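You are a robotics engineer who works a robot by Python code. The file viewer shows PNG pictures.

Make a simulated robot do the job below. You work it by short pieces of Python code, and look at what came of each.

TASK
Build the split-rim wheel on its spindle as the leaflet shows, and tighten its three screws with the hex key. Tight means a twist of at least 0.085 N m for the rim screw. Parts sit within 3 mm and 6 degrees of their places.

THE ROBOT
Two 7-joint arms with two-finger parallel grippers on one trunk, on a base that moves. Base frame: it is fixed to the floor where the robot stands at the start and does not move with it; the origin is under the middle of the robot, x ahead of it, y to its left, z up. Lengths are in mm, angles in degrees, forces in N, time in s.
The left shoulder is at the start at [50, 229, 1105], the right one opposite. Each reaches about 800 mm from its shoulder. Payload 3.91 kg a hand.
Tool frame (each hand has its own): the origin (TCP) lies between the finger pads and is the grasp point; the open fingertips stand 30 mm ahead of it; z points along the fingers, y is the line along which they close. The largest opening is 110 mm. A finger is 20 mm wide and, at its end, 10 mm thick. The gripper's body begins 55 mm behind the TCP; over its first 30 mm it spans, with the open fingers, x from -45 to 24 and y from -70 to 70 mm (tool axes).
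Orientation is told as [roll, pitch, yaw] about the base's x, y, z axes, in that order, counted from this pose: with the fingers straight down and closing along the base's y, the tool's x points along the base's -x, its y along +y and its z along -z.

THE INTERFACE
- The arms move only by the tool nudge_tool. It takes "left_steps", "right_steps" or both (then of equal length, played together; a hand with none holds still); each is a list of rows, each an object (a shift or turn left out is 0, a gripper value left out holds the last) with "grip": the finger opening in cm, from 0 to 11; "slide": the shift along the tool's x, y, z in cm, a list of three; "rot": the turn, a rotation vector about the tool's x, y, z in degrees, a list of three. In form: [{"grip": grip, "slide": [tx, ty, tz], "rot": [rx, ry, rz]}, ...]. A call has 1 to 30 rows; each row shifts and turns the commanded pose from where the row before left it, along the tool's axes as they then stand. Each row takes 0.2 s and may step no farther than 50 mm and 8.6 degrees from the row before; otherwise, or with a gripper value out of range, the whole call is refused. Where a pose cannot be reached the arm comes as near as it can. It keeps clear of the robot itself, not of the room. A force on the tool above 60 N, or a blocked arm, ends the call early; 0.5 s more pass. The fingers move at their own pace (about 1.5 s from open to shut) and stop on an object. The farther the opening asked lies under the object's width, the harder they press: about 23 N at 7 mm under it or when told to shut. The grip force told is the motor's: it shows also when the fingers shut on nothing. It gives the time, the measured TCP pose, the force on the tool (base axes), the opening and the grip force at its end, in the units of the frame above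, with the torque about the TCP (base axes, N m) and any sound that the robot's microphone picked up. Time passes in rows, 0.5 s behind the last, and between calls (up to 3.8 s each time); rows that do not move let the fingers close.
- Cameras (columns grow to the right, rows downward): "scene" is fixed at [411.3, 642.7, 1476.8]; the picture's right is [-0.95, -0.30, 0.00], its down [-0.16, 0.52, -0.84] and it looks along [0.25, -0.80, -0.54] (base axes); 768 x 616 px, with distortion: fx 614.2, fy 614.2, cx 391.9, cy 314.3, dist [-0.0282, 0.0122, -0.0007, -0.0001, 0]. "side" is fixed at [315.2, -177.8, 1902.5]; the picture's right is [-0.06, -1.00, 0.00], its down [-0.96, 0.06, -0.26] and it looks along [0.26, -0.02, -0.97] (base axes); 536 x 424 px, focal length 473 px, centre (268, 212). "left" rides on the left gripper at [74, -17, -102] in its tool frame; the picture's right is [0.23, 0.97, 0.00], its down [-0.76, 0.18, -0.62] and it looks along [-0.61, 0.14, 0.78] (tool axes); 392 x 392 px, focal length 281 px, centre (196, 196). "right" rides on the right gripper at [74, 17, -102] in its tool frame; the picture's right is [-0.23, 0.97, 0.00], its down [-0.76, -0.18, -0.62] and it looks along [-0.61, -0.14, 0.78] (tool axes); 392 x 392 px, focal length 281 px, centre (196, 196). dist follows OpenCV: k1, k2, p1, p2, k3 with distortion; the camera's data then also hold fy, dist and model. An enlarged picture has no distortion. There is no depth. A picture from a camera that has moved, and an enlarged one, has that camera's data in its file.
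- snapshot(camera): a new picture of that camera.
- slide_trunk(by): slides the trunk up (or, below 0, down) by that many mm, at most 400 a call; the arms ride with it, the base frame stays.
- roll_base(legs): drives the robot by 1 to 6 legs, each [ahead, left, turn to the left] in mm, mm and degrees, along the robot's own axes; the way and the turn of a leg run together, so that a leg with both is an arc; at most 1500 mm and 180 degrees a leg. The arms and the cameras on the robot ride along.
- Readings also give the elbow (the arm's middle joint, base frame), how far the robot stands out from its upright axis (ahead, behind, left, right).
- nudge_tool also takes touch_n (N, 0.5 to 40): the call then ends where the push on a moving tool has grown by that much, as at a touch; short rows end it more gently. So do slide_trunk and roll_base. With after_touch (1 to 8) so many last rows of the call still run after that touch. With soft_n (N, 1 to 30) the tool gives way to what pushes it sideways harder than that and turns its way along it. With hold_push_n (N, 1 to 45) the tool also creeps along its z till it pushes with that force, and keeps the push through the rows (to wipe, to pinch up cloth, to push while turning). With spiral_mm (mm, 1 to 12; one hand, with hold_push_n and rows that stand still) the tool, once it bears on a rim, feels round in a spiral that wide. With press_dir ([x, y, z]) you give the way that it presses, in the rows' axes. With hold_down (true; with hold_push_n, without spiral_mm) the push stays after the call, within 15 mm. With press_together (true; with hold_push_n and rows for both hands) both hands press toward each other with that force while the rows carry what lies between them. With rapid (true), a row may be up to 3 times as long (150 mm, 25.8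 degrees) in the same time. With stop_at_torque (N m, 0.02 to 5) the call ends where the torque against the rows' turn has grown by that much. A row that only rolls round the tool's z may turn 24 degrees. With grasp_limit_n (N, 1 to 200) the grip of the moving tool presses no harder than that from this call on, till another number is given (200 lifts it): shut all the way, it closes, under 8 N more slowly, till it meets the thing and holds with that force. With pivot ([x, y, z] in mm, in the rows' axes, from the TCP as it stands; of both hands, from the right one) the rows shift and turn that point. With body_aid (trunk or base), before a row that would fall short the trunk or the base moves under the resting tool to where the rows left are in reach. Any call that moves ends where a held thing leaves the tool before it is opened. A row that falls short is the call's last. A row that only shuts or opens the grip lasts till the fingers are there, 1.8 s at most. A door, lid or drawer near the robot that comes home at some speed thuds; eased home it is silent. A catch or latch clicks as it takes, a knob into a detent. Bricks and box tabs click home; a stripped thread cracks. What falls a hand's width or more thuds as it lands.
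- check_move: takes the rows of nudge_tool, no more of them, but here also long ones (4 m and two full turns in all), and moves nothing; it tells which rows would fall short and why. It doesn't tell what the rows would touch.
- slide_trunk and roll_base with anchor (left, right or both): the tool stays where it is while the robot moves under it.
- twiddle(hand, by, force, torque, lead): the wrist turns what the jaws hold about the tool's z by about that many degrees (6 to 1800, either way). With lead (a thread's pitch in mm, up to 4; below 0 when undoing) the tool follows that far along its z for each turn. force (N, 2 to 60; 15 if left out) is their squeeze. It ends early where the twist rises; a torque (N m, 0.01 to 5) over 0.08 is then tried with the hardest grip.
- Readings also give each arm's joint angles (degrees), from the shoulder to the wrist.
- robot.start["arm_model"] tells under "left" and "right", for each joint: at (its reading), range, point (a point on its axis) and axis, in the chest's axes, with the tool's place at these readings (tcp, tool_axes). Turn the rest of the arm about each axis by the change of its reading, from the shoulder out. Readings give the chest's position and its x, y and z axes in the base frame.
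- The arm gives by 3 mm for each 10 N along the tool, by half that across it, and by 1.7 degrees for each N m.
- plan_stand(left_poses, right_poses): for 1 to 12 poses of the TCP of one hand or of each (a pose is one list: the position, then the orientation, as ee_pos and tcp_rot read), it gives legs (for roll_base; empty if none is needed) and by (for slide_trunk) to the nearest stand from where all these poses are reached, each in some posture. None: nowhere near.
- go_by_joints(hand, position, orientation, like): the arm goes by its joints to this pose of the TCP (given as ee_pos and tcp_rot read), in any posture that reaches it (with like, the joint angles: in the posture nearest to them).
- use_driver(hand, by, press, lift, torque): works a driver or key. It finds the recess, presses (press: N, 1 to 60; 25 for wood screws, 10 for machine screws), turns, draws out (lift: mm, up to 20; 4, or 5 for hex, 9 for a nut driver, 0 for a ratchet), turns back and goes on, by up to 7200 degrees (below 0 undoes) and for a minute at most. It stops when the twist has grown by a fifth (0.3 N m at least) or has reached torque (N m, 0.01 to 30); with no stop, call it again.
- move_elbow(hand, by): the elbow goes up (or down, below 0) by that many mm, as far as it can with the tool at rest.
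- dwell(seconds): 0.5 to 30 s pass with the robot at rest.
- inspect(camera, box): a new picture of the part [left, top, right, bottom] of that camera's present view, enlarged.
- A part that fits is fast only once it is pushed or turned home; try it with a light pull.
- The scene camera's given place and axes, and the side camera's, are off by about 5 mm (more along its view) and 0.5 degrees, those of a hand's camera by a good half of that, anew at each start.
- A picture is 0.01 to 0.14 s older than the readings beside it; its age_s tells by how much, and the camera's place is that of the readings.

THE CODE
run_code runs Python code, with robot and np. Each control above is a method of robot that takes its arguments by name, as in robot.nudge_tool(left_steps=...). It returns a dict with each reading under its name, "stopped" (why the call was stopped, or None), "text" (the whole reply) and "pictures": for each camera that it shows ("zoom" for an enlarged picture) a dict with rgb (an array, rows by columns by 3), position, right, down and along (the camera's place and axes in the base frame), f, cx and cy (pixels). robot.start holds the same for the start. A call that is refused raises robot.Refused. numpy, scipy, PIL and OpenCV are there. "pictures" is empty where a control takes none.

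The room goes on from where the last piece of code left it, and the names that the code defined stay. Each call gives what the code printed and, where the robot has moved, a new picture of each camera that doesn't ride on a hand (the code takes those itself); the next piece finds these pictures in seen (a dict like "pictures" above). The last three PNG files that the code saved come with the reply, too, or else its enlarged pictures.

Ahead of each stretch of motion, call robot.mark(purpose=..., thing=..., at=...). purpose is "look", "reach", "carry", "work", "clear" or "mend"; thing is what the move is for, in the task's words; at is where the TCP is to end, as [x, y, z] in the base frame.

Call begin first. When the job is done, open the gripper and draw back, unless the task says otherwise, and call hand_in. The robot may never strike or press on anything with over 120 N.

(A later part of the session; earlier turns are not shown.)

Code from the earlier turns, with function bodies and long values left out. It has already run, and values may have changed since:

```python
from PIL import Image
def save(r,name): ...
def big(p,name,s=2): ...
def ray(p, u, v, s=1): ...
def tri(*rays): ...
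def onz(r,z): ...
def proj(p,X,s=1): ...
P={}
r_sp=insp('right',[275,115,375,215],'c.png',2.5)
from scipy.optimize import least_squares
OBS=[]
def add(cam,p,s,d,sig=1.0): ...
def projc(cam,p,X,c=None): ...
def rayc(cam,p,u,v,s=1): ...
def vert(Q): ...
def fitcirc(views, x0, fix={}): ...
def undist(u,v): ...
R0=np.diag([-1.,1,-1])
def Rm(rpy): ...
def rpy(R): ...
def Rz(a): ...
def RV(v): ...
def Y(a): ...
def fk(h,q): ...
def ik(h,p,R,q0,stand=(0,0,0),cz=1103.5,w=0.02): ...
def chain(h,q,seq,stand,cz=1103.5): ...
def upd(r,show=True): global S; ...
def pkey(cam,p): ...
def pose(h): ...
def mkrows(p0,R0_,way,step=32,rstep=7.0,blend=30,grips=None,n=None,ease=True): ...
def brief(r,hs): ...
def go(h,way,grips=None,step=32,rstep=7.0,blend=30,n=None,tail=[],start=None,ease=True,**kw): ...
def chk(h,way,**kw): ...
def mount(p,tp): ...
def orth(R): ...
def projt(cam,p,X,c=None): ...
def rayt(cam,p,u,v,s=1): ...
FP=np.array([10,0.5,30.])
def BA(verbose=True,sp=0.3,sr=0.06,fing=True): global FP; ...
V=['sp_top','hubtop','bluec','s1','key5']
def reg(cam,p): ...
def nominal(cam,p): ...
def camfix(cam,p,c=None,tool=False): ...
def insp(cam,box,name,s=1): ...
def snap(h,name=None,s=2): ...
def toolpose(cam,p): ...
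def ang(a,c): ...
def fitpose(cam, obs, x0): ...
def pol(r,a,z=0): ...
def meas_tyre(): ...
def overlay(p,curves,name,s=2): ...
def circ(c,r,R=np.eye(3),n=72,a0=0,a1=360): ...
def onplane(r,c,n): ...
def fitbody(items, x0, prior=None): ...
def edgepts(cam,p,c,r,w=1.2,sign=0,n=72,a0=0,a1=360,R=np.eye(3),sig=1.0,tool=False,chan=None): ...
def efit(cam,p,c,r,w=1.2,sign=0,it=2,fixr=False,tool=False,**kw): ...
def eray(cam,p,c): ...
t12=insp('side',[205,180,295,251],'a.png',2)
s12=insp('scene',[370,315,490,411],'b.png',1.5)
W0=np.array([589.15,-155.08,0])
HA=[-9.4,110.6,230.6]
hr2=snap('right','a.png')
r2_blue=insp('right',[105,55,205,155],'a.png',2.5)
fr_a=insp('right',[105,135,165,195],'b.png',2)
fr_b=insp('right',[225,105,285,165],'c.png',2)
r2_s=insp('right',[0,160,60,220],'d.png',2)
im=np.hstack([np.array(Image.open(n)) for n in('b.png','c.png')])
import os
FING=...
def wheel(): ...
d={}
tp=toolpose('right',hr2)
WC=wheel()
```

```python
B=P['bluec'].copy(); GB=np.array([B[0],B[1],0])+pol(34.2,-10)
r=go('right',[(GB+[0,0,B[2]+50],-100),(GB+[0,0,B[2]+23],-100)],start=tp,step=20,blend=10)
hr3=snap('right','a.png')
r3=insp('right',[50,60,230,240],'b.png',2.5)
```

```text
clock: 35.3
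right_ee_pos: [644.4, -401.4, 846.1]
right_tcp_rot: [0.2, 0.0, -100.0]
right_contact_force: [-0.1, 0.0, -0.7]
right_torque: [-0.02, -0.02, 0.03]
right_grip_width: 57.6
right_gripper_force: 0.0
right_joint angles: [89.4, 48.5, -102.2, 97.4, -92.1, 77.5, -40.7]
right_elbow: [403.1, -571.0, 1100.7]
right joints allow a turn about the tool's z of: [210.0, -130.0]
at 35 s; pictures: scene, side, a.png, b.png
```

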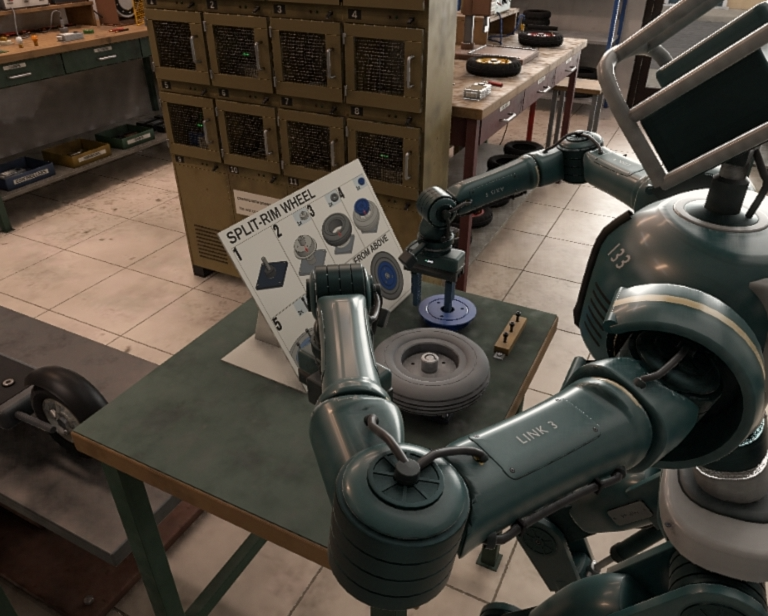

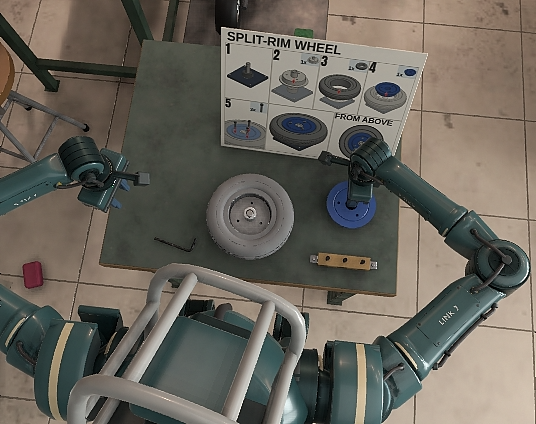

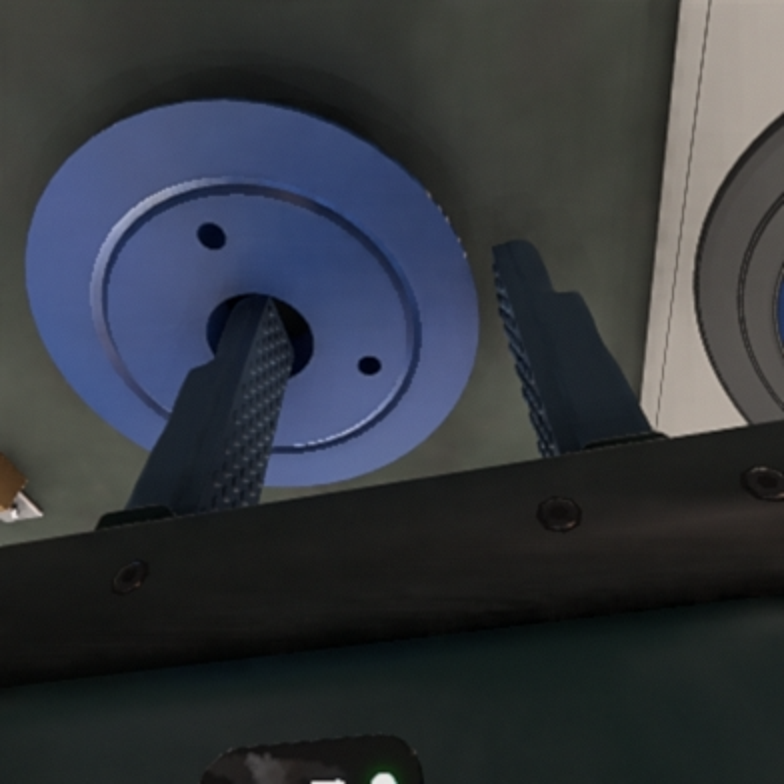

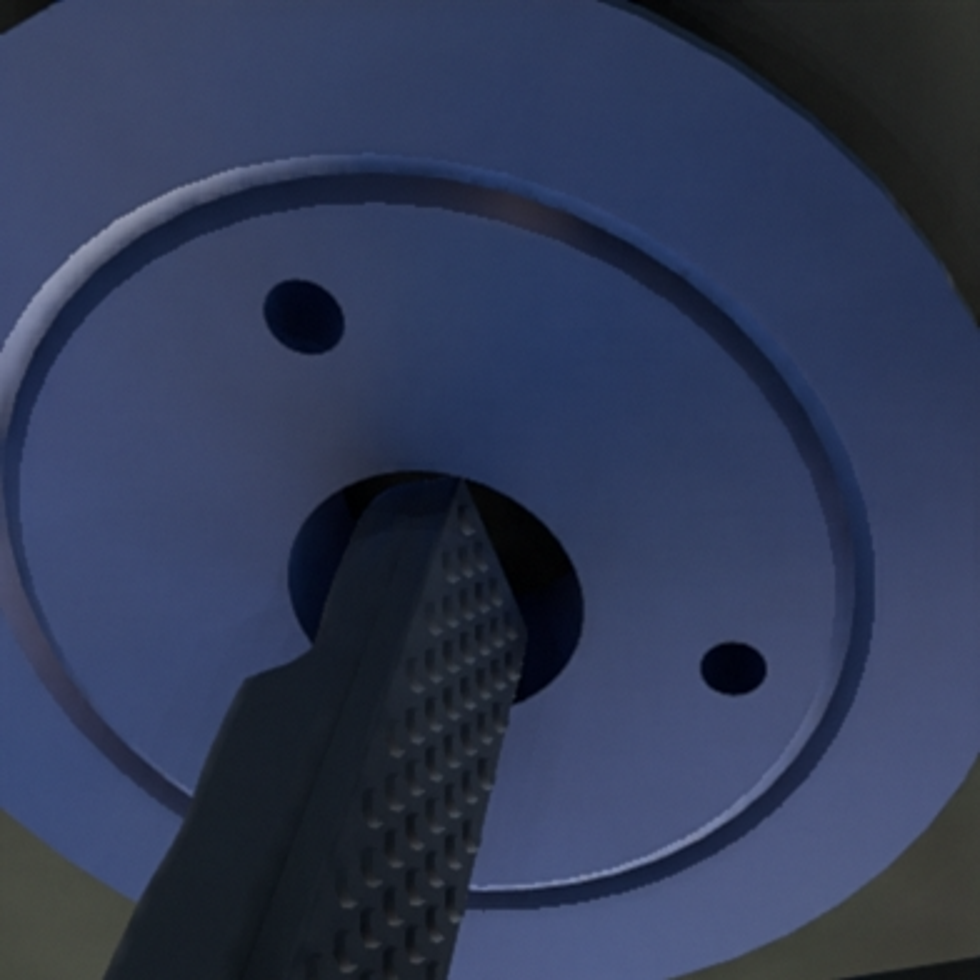

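```python
def bluefit(pz,pw,x0,holes=(0,-120),tilt=True,draw='a.png'):
    x=np.array(x0,float)
    def frame(x): return RV([x[4],x[5],0])@R0@Rz(x[3])
    for it in range(3):
        Rb=frame(x); L=[]; cur=[]
        specs=[(pz,pol(30.08,a),3.38,1.5,1,0,360) for a in holes]+[(pz,np.zeros(3),14.3,1.5,1,-110-x[3]+0,110-x[3]),(pw,np.zeros(3),58.0,2,-1,-190-x[3],-60-x[3]),(pw,np.zeros(3),58.0,2,-1,60-x[3],150-x[3]),(pw,np.zeros(3),58.0,2,-1,-20-x[3],20-x[3])]
        for p,c,r,w,sg,a0,a1 in specs:
            if r>10: a0+=180;a1+=180
            uv=edgepts('right',p,x[:3]+Rb@c,r,w,sg,R=Rb,tool=True,n=40,a0=a0,a1=a1,chan=[-0.5,-0.5,1] if r>50 else [0.3,0.3,0.4],sig=0.8)
            if len(uv)==0: continue
            L+=[(rayt('right',p,u-.5,v-.5),c,r,1.0 if p is pz else 0.5) for u,v in uv]
            cur.append((uv-[p['cx'],p['cy']])/p['f']*pw['f']+[pw['cx'],pw['cy']])
        def f(x):
            Rb=frame(x); return np.array([w*(np.linalg.norm(onplane(ry,x[:3],Rb[:,2])-x[:3]-Rb@c)-r) for ry,c,r,w in L]+[x[4]*(0.01 if tilt else 10),x[5]*(0.01 if tilt else 10)])
        s=least_squares(f,x,loss='cauchy',f_scale=0.05); x=s.x
    if draw: overlay(pw,cur,draw,3)
    return x,frame(x),np.percentile(np.abs(s.fun),[50,75])
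xb,Rb,e=bluefit(r3,hr3,[0,-34.2,23,180.4,0,0]); print(xb,e)
```

```text
[  1.06 -34.18  21.93 180.58   0.02  -0.05] [0.03 0.07]
at 35 s; pictures: a.png
```

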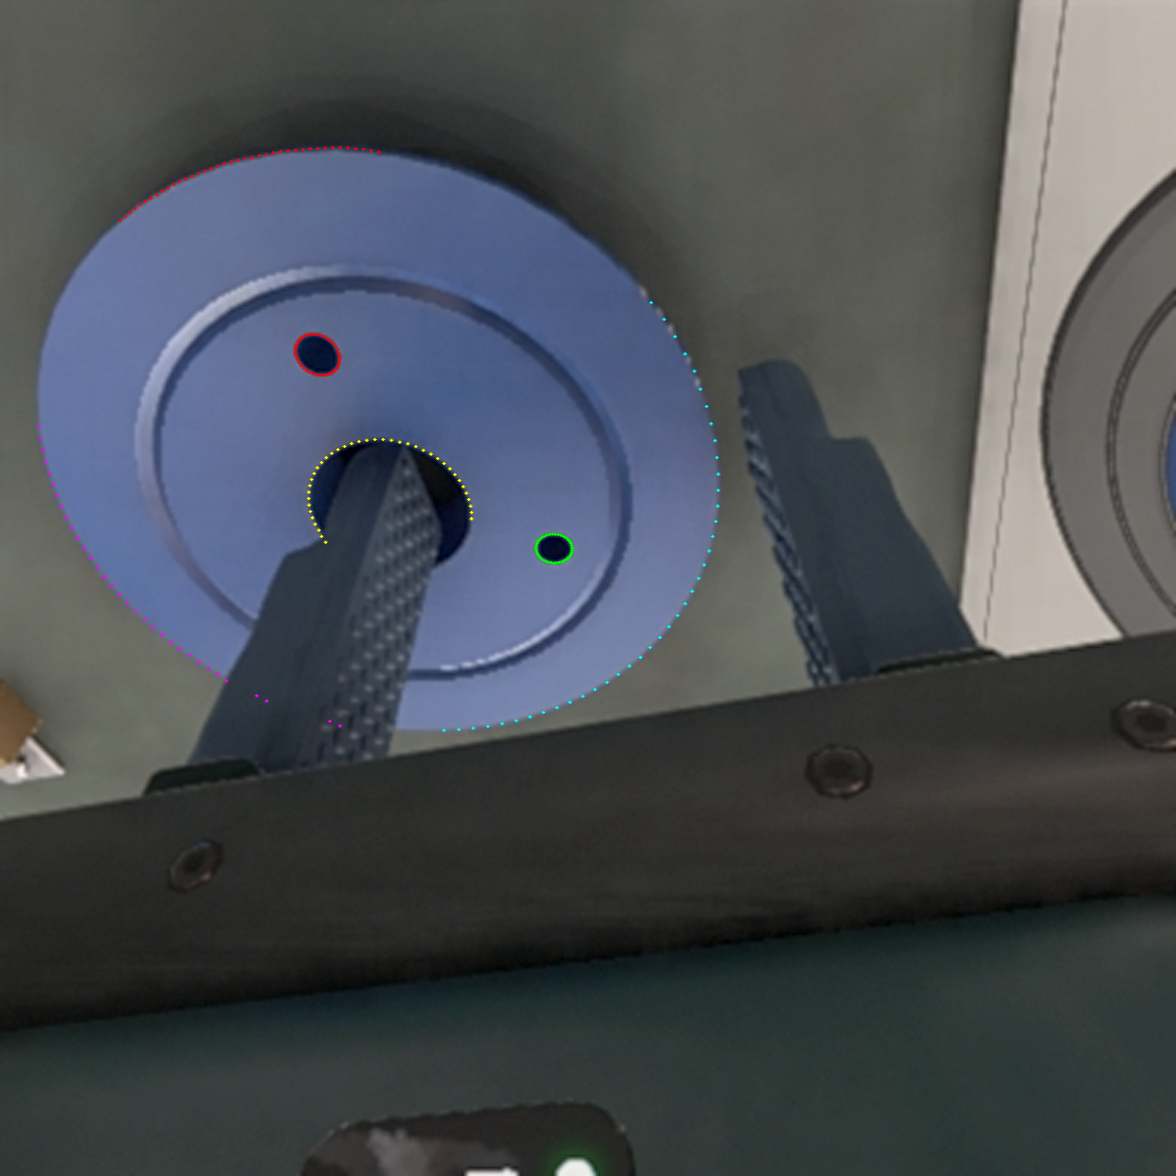

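```python
r=upd(robot.nudge_tool(right_steps=[{'slide':[0.09,0,-0.08]},{'grip':0}]),False); brief(r,['right'])
hr4=snap('right'); r4=insp('right',[50,60,230,240],'b.png',1); print(bluefit(r4,hr4,[0,-34.2,22.7,180.4,0,0],draw=None)[::2])
robot.mark(purpose='carry',thing='blue rim half',at=[621,-143.6,907])
p,R=pose('right')
r=go('right',[(p+[0,0,40],-100)],step=14)
hr5=snap('right'); r5=insp('right',[50,60,230,240],'b.png',1); xb,Rb,e=bluefit(r5,hr5,[0,-34.2,22.7,180.4,0,0]); print(xb,e)
s13=insp('scene',[390,250,510,346],'b.png',1.3)
```

```text
clock: 36.5
right_ee_pos: [644.6, -400.7, 846.1]
right_tcp_rot: [0.0, 0.0, -99.8]
right_contact_force: [0.1, -0.3, -0.3]
right_torque: [-0.04, 0.05, 0.0]
right_grip_width: 46.7
right_gripper_force: 23.0
right_joint angles: [89.4, 48.3, -102.1, 97.4, -92.1, 77.6, -41.0]
right_elbow: [404.7, -571.8, 1100.6]
right joints allow a turn about the tool's z of: [210.0, -130.0]
(array([  0.34, -34.27,  22.41, 180.06,   0.02,  -0.07]), array([0.04, 0.08]))
clock: 37.8
right_ee_pos: [644.6, -399.7, 887.2]
right_tcp_rot: [-0.1, -0.3, -100.1]
right_contact_force: [0.8, 0.0, -2.7]
right_torque: [-0.01, -0.06, -0.01]
right_grip_width: 46.7
right_gripper_force: 22.8
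right_joint angles: [93.3, 49.0, -99.8, 98.7, -89.0, 82.7, -40.4]
right_elbow: [401.3, -573.5, 1118.5]
right joints allow a turn about the tool's z of: [210.0, -130.0]
[  0.29 -34.33  22.56 179.88   0.18   0.36] [0.04 0.1 ]
at 38 s; pictures: scene, side, a.png, b.png
```

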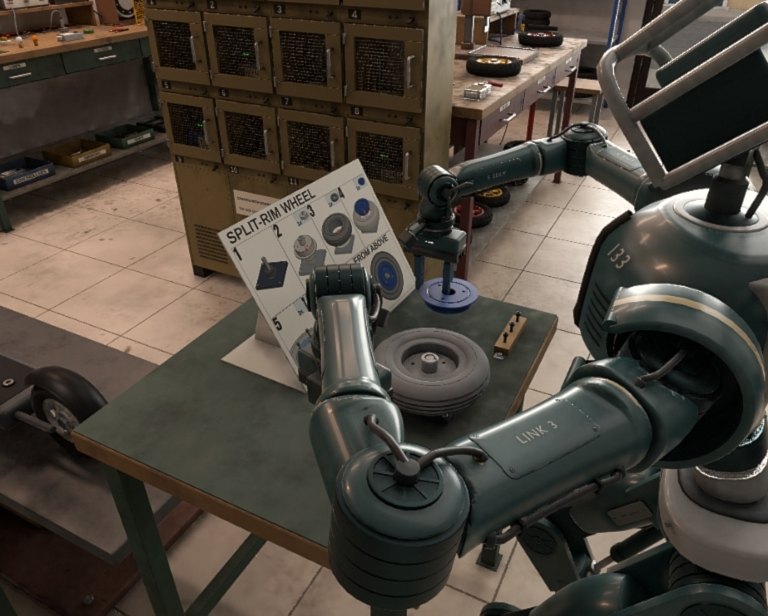

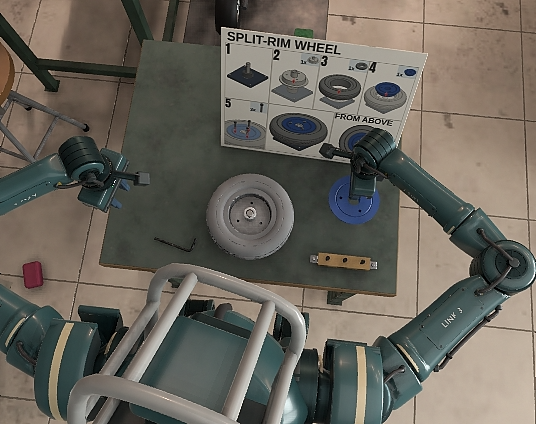

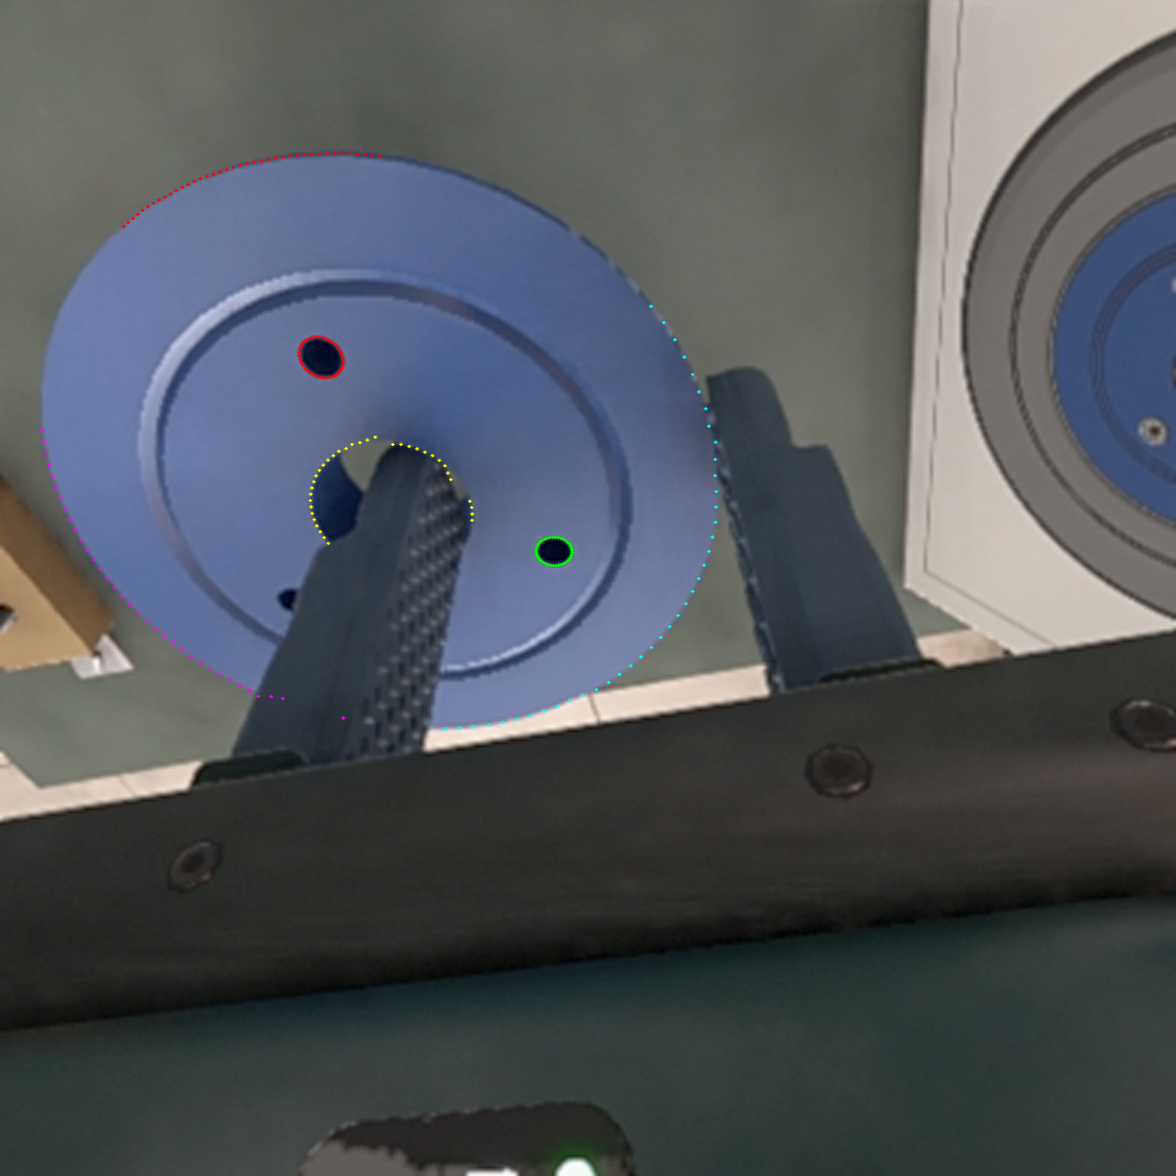

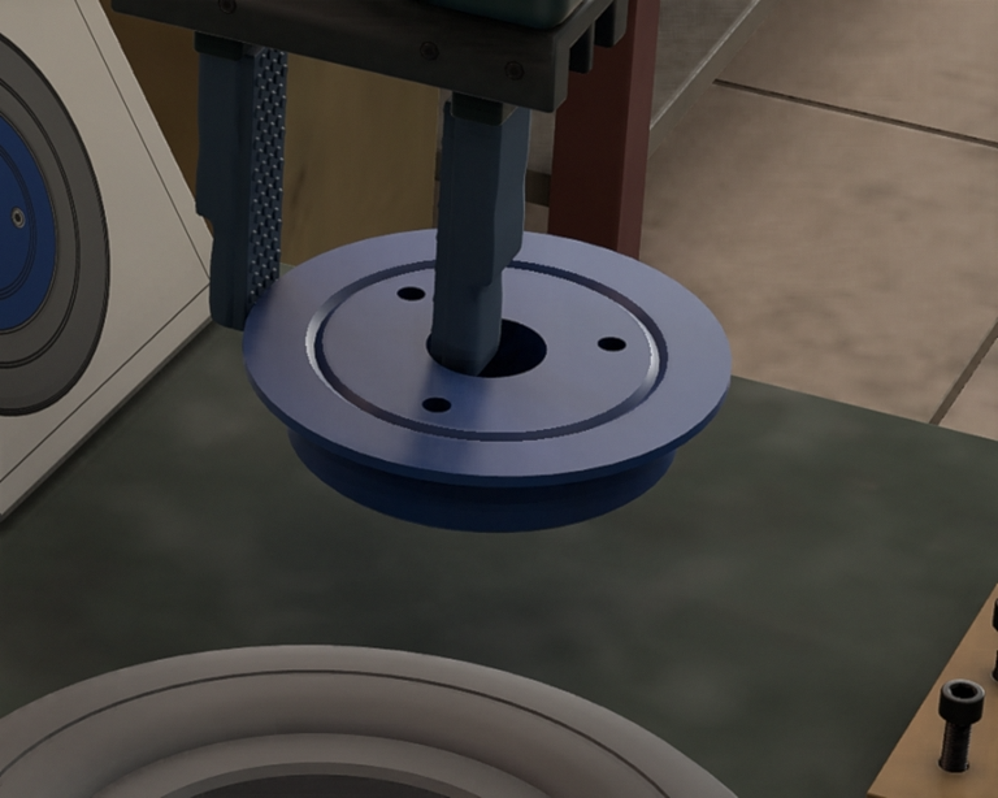

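```python
yb=-69.45
GW=WC*[1,1,0]-Y(yb)@np.array([0.3,-34.3,0]); print(GW)
p,R=pose('right')
r=go('right',[((p[0]-2,p[1]+15,945),-97),(GW+[0,-20,945],yb),(GW+[0,0,931],yb)],step=28,blend=25)
hr6=snap('right'); r6=insp('right',[50,60,230,240],'b.png',1); xb,Rb,e=bluefit(r6,hr6,[0.3,-34.3,22.5,180,0,0]); print(xb,e)
t14=insp('side',[205,170,295,241],'b.png',2); s14=insp('scene',[370,305,490,401],'c.png',1.5)
```

```text
[ 620.93 -143.54    0.  ]
clock: 40.9
right_ee_pos: [620.8, -144.1, 932.1]
right_tcp_rot: [0.3, 0.2, -69.4]
right_contact_force: [-0.3, 0.6, -2.1]
right_torque: [0.01, -0.11, -0.01]
right_grip_width: 46.7
right_gripper_force: 22.5
right_joint angles: [97.4, 14.2, -95.2, 97.9, -83.5, 85.3, -37.4]
right_elbow: [513.4, -426.7, 1142.4]
right joints allow a turn about the tool's z of: [210.0, -130.0]
[  0.24 -34.39  22.67 180.     0.07   0.  ] [0.05 0.1 ]
at 41 s; pictures: scene, side, a.png, b.png, c.png
```

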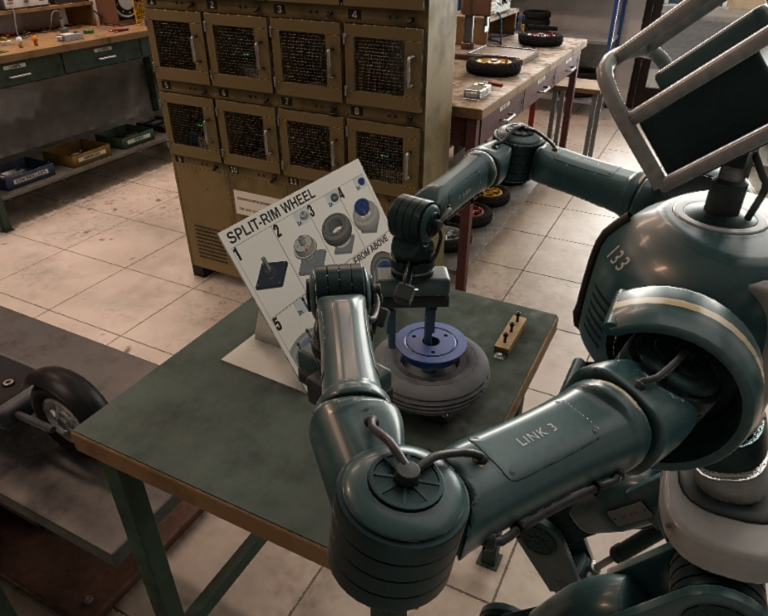

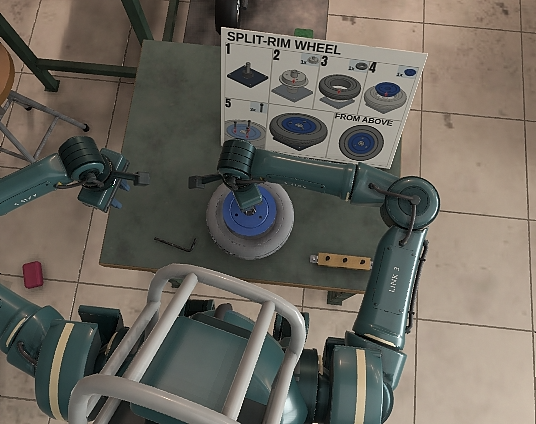

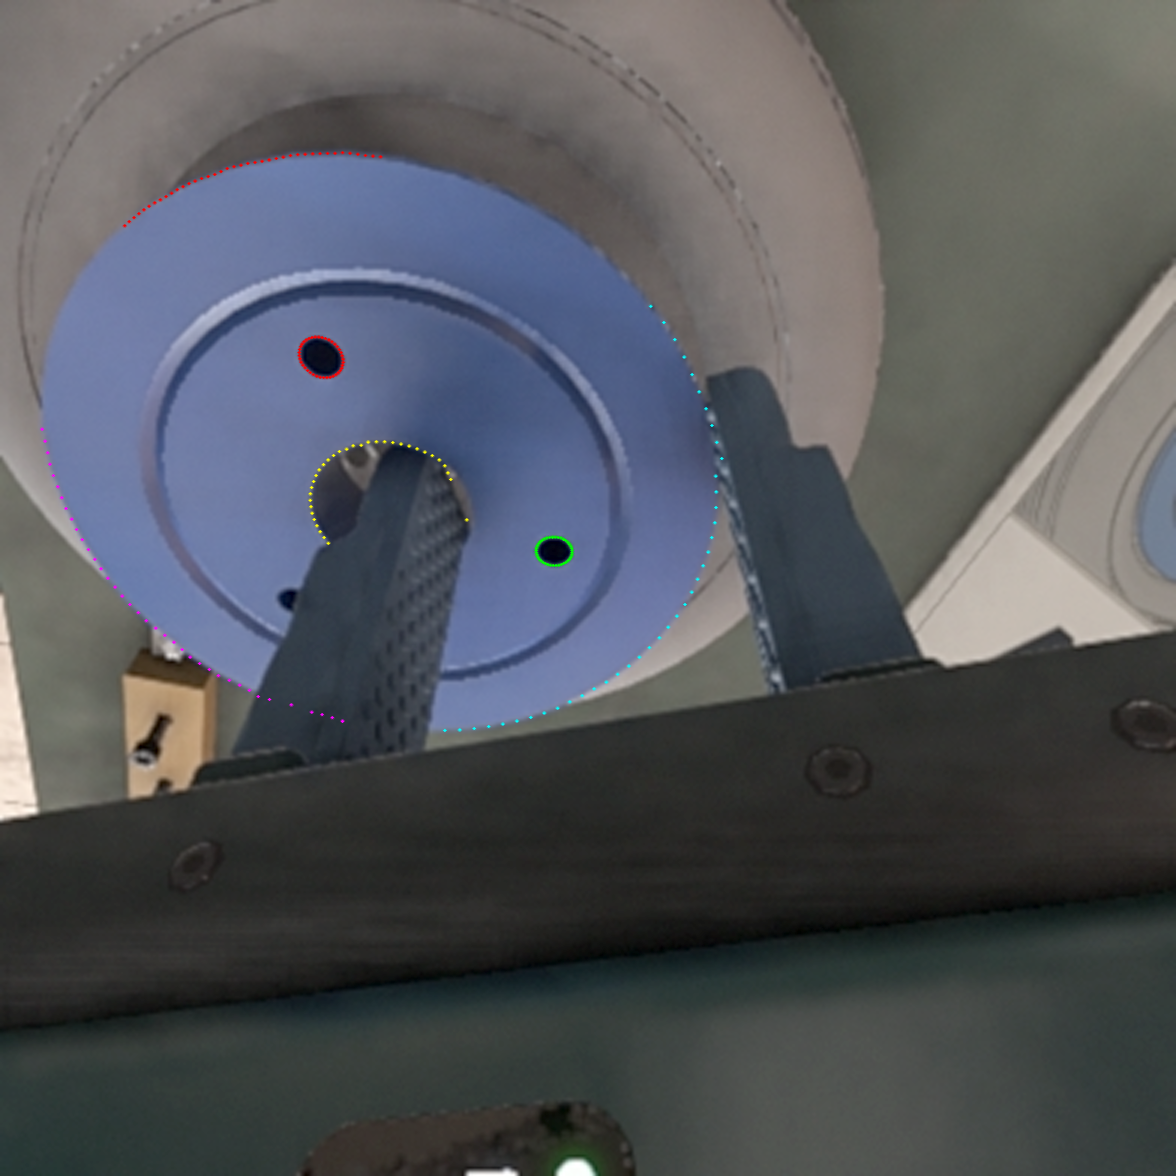

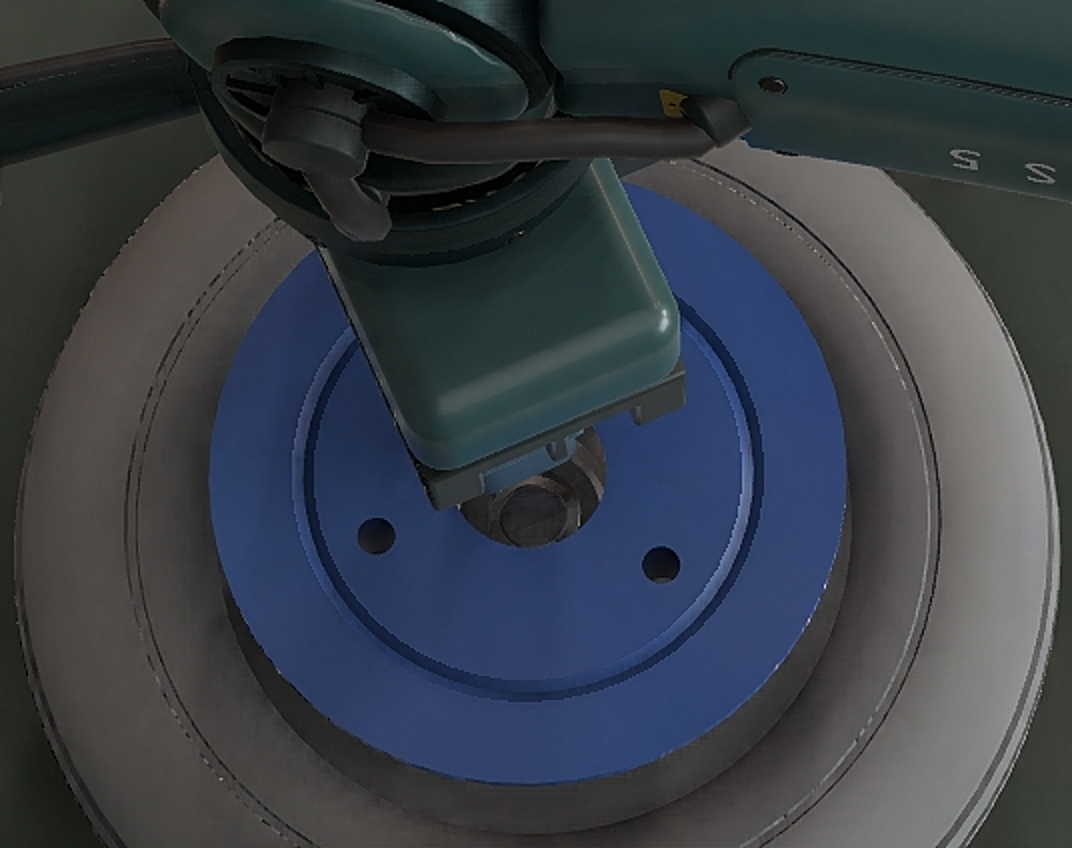

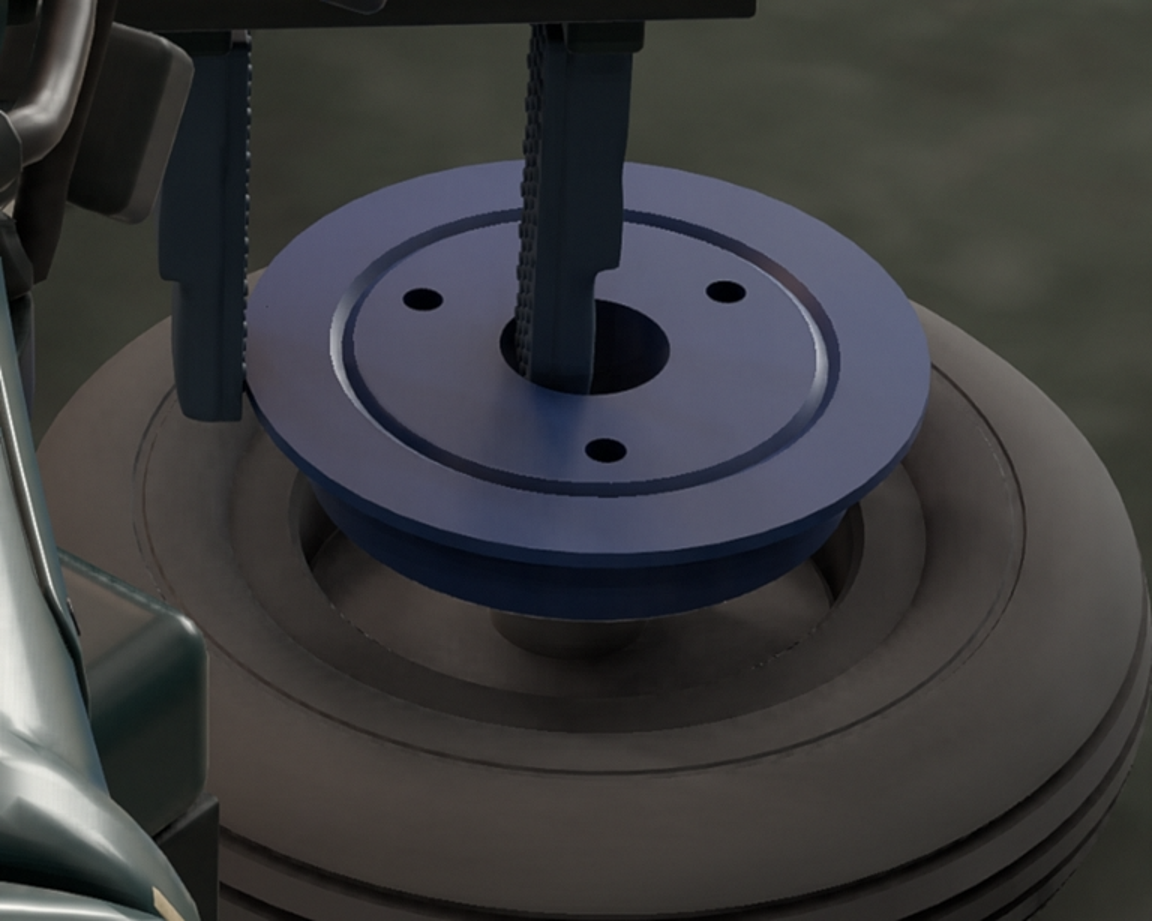

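```python
def holeat(cam,p,uv,s,z,r=3.38,w=1.0,sign=1):
    c0=onz(rayc(cam,p,*uv,s),z); return efit(cam,p,c0,r,w=w,sign=sign,it=3,chan=[0.1,0.1,0.8])
def blueworld(t,s,tuv,suv,z):
    T={a:holeat('side',t,uv,2,z)[0] for a,uv in tuv.items()}; Sx={a:holeat('scene',s,uv,1.5,z)[0] for a,uv in suv.items()}
    def f(x):
        Rb=RV([x[4],x[5],0])@Rz(x[3]); r=[]
        for cam,p,D in(('side',t,T),('scene',s,Sx)):
            for a,c in D.items(): r+=list(projc(cam,p,x[:3]+Rb@pol(30.08,a))-projc(cam,p,c))
        return np.array(r+[x[4]*.1,x[5]*.1])
    q=least_squares(f,[WC[0],WC[1],z,0,0,0]); print('resid',q.fun); return q.x
xw=blueworld(t14,s14,{110.55:(376,535),230.55:(661,565)},{110.55:(605,450),230.55:(726,292),-9.45:(423,299)},909); print(xw,WC)
tp=toolpose('right',hr6); print(tp[0]+tp[1]@xb[:3],rpy(tp[1]))
```

```text
resid [-0.19 -0.1   0.21  0.01  0.07  0.04  0.16  0.01 -0.18 -0.01  0.03 -0.02]
[ 588.18 -155.36  908.83   -0.02    0.31   -0.23] [ 588.71 -155.3   876.26]
[ 588.47 -155.38  908.89] [  0.34   0.16 -69.37]
at 41 s; pictures: none, as the robot has not moved
```

```python
rows=mkrows(tp[0],tp[1],[(tp[0]+[0.45,0.15,-4],Rm([0.05,0.2,-69.36]))],n=1)+[{'slide':[0,0,0.4]}]*4+[{'slide':[0,0,0.25]}]*4
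r=upd(robot.nudge_tool(right_steps=rows,touch_n=5),False); brief(r,['right'])
t15=insp('side',[205,170,295,241],'b.png',2); s15=insp('scene',[370,305,490,401],'c.png',1.5)
```

```text
STOPPED stopped in row 6 (right hand): the force on the tool changed by as much as was asked; the commanded pose now lies on the row's line, as far along as the tool got
clock: 42.7
right_ee_pos: [620.9, -143.9, 916.6]
right_tcp_rot: [-0.1, 0.2, -69.3]
right_contact_force: [-0.3, 1.3, -2.9]
right_torque: [0.04, -0.01, -0.03]
right_grip_width: 46.7
right_gripper_force: 22.6
right_joint angles: [95.8, 14.0, -96.4, 97.6, -84.9, 84.2, -37.5]
right_elbow: [516.6, -426.4, 1132.7]
right joints allow a turn about the tool's z of: [210.0, -130.0]
stopped in row 6 (right hand): the force on the tool changed by as much as was asked; the commanded pose now lies on the row's line, as far along as the tool got
at 43 s; pictures: scene, side, b.png, c.png
```

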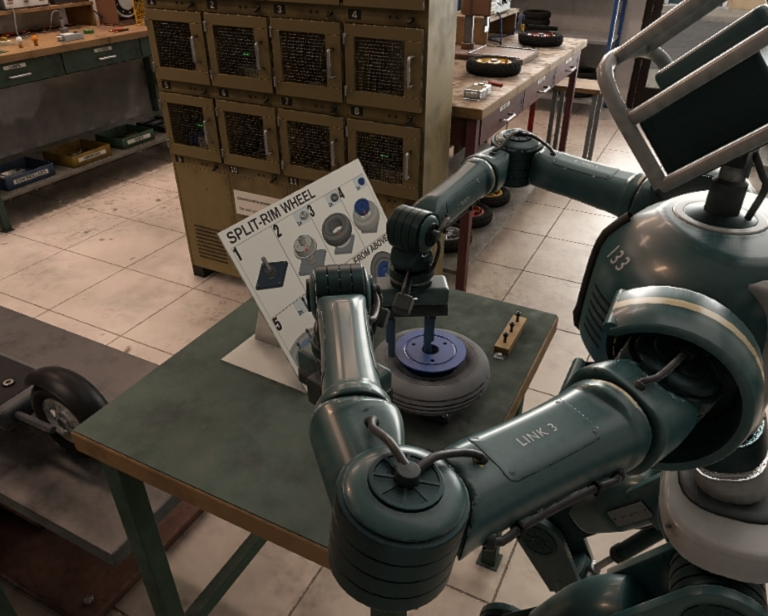

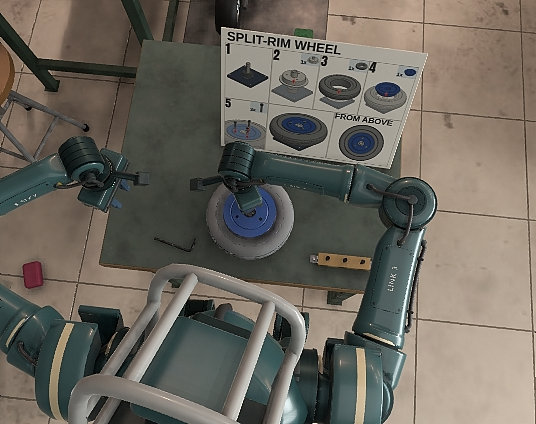

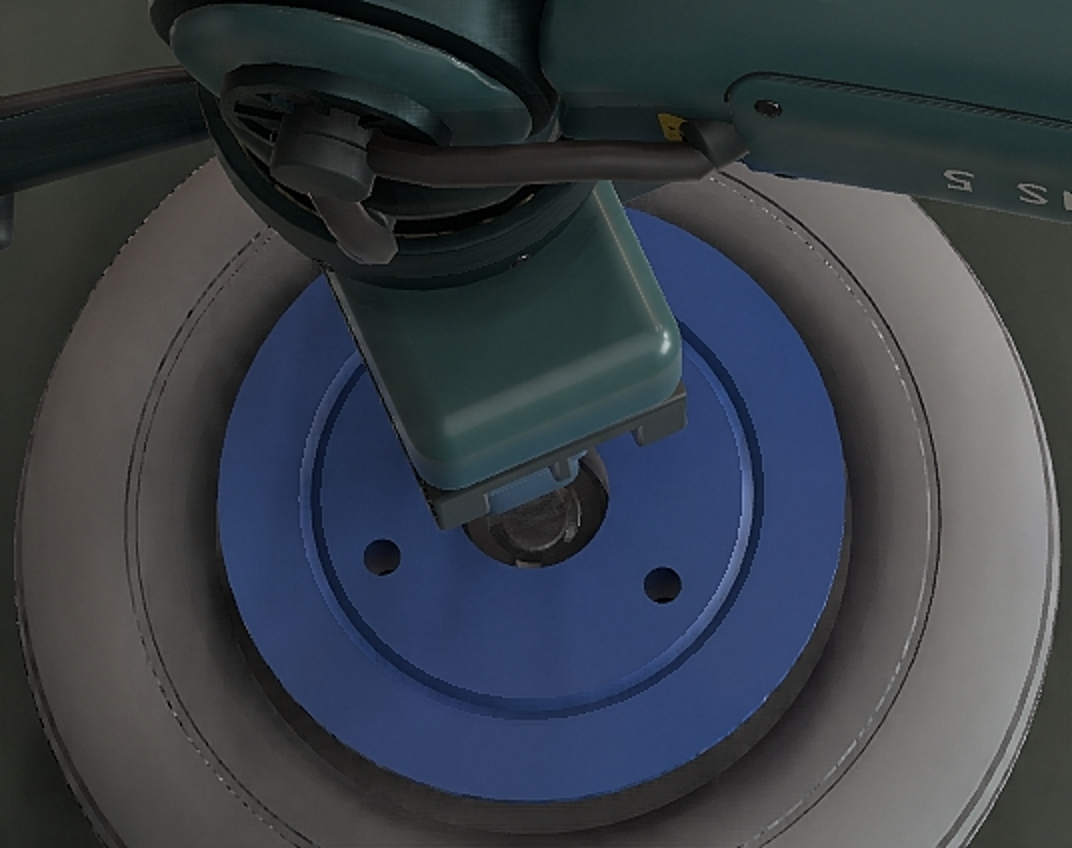

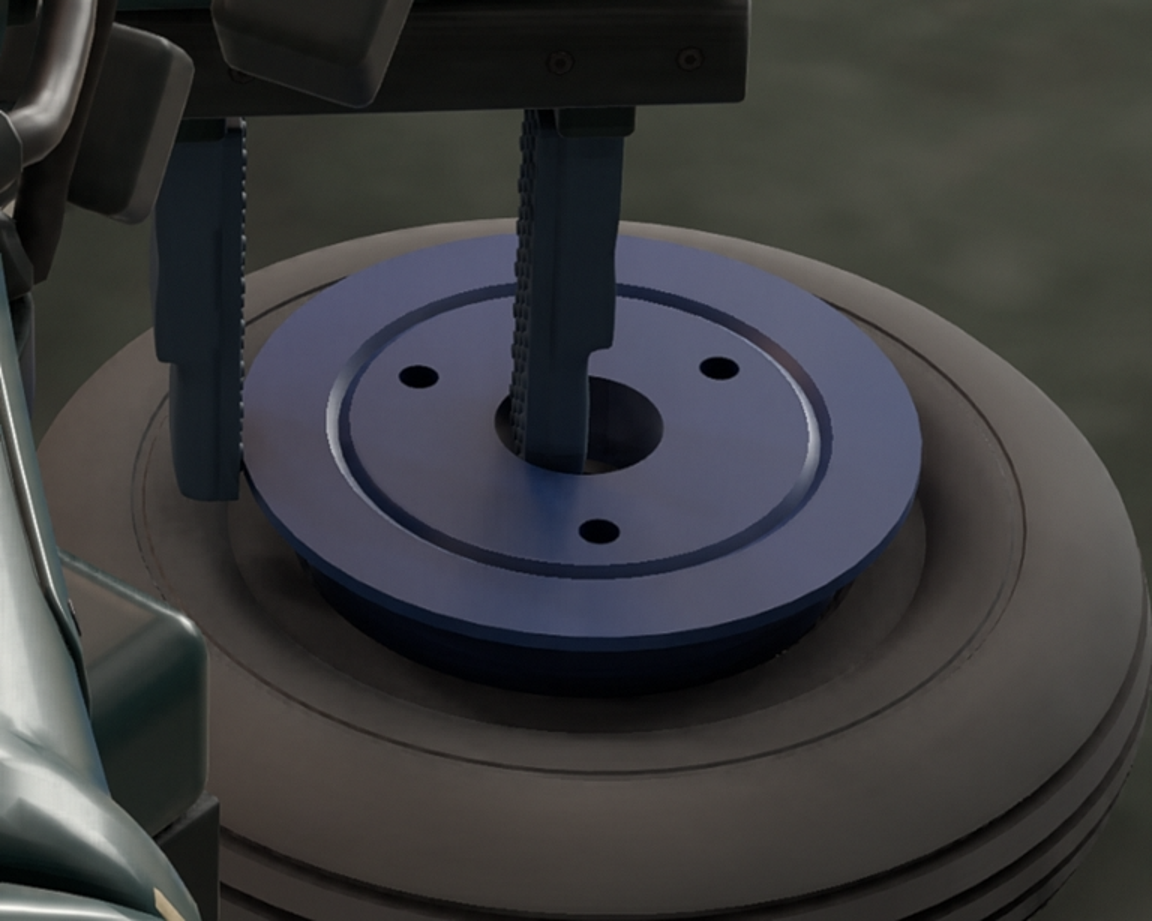

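```python
xw=blueworld(t15,s15,{110.55:(382,557),230.55:(662,585)},{110.55:(599,531),230.55:(719,368),-9.45:(419,377)},893); print(xw,WC)
hr7=snap('right'); r7=insp('right',[50,60,230,240],'b.png',1); xb,Rb,e=bluefit(r7,hr7,[0.3,-34.3,22.5,180,0,0]); print(xb,e)
for nm,t in(('before',t12),('now',t15)):
    print(nm,efit('side',t,WC*[1,1,0]+[0,0,873.4],59.6,w=1.5,sign=1,a0=120,a1=240,fixr=False), efit('side',t,WC*[1,1,0]+[0,0,878.7],76,w=1.2,sign=0,a0=60,a1=290))
print(efit('side',t12,WC*[1,1,0]+[0,0,873.4],59.6,w=1.5,sign=0),efit('side',t12,WC*[1,1,0]+[0,0,873.4],49.1,w=0.6,sign=0),efit('side',t12,WC*[1,1,0]+[0,0,872.0],47.7,w=0.6,sign=1,a0=-80,a1=80))
print('drum',efit('scene',s14,np.array([588.2,-155.3,908.8-22]),47,w=2,sign=1,a0=40,a1=160,chan=[1,0,-0.3]))
```

```text
resid [-0.18 -0.16  0.19 -0.05  0.1   0.05  0.19  0.02 -0.16 -0.   -0.04 -0.02]
[ 588.51 -155.42  892.49   -0.13   -0.41   -0.23] [ 588.71 -155.3   876.26]
[  0.37 -34.35  22.63 179.91  -0.05  -0.78] [0.04 0.09]
before (array([ 586.9 , -155.88,  873.4 ]), np.float64(59.70844401260958), 0.10241281469214414) (array([ 588.98, -156.42,  878.7 ]), np.float64(75.43748604794838), 0.20233387603552444)
now (array([ 587.2, -154.1,  873.4]), np.float64(58.47171795922631), 0.12281962201369723) (array([ 587.81, -155.12,  878.7 ]), np.float64(76.55752312020049), 0.029232465294015242)
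(array([ 588.03, -155.04,  873.4 ]), np.float64(59.735052270633304), 0.034282312011203686) (array([ 588.03, -155.09,  873.4 ]), np.float64(49.37352055402942), 0.01845809878773963) (array([ 587.98, -155.1 ,  872.  ]), np.float64(47.47028039312755), 0.016406388808551498)
drum (array([ 588.32, -156.23,  886.8 ]), np.float64(47.46309583776153), 0.06751148568510601)
at 43 s; pictures: b.png, a.png
```

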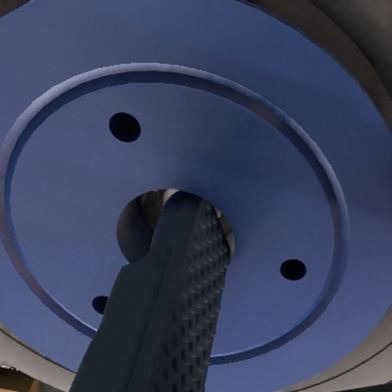

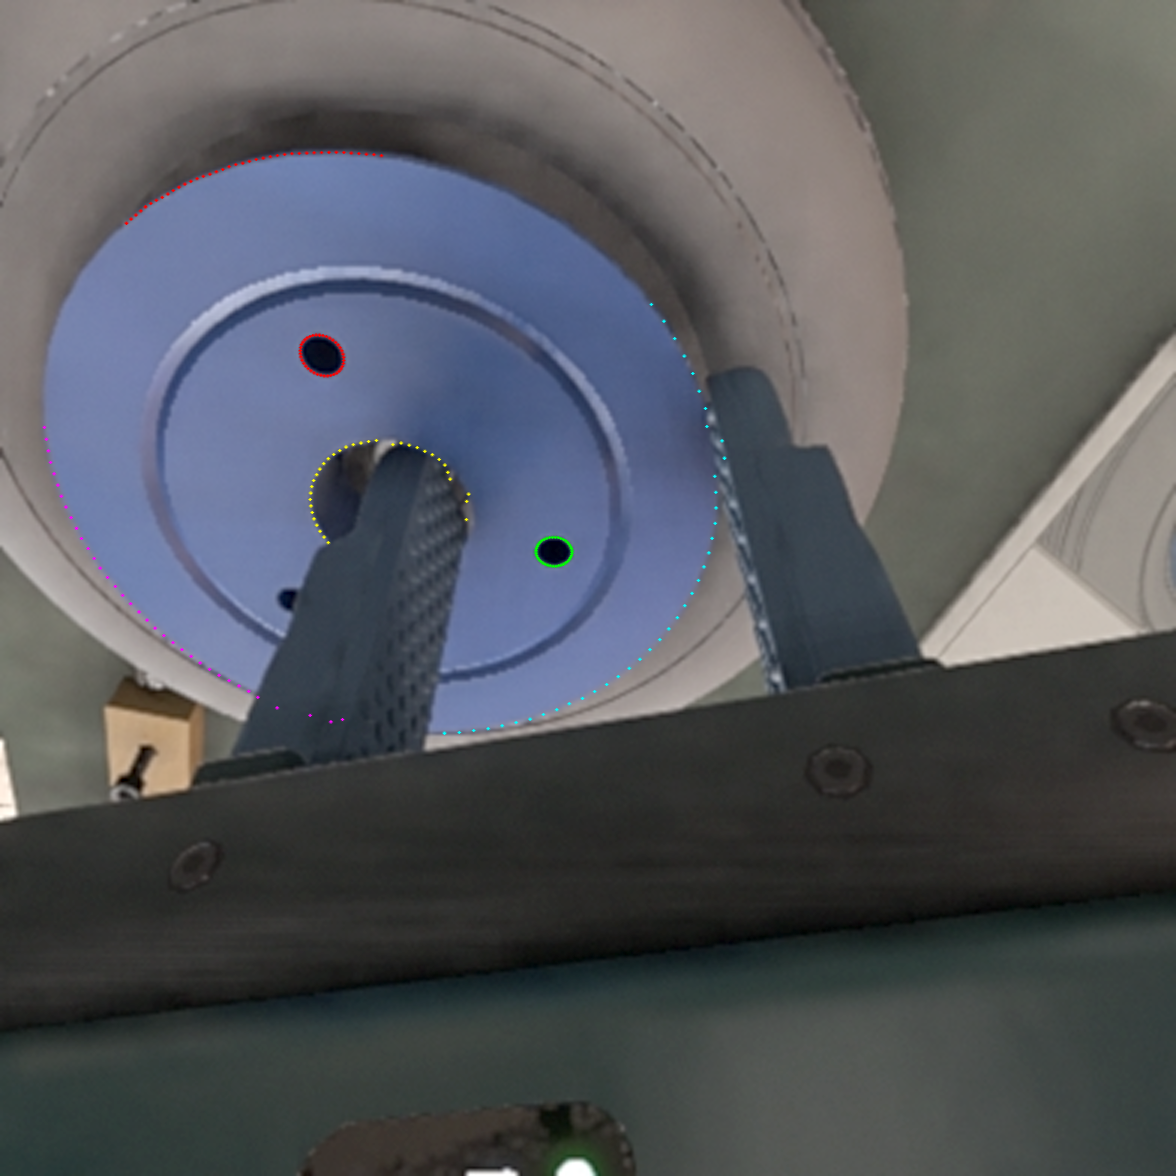

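```python
p,R=pose('right')
dl=R.T@np.array([-0.15,0.45,0])/10
rows=[{'slide':[float(dl[0]),float(dl[1]),0.1]}]+[{'slide':[0,0,0.2]}]*6
r=upd(robot.nudge_tool(right_steps=rows,touch_n=10),False); brief(r,['right'])
t16=insp('side',[205,170,295,241],'b.png',2); s16=insp('scene',[370,305,490,401],'c.png',1.5)
```

```text
STOPPED stopped in row 7 (right hand): the force on the tool changed by as much as was asked; the commanded pose now lies on the row's line, as far along as the tool got
clock: 44.9
right_ee_pos: [620.2, -144.3, 908.8]
right_tcp_rot: [0.3, 0.0, -69.4]
right_contact_force: [-2.1, -0.6, 0.2]
right_torque: [0.01, -0.12, -0.02]
right_grip_width: 46.7
right_gripper_force: 23.1
right_joint angles: [95.1, 13.9, -97.0, 97.8, -86.1, 83.5, -37.1]
right_elbow: [516.4, -424.0, 1130.5]
right joints allow a turn about the tool's z of: [210.0, -130.0]
stopped in row 7 (right hand): the force on the tool changed by as much as was asked; the commanded pose now lies on the row's line, as far along as the tool got
at 45 s; pictures: scene, side, b.png, c.png
```

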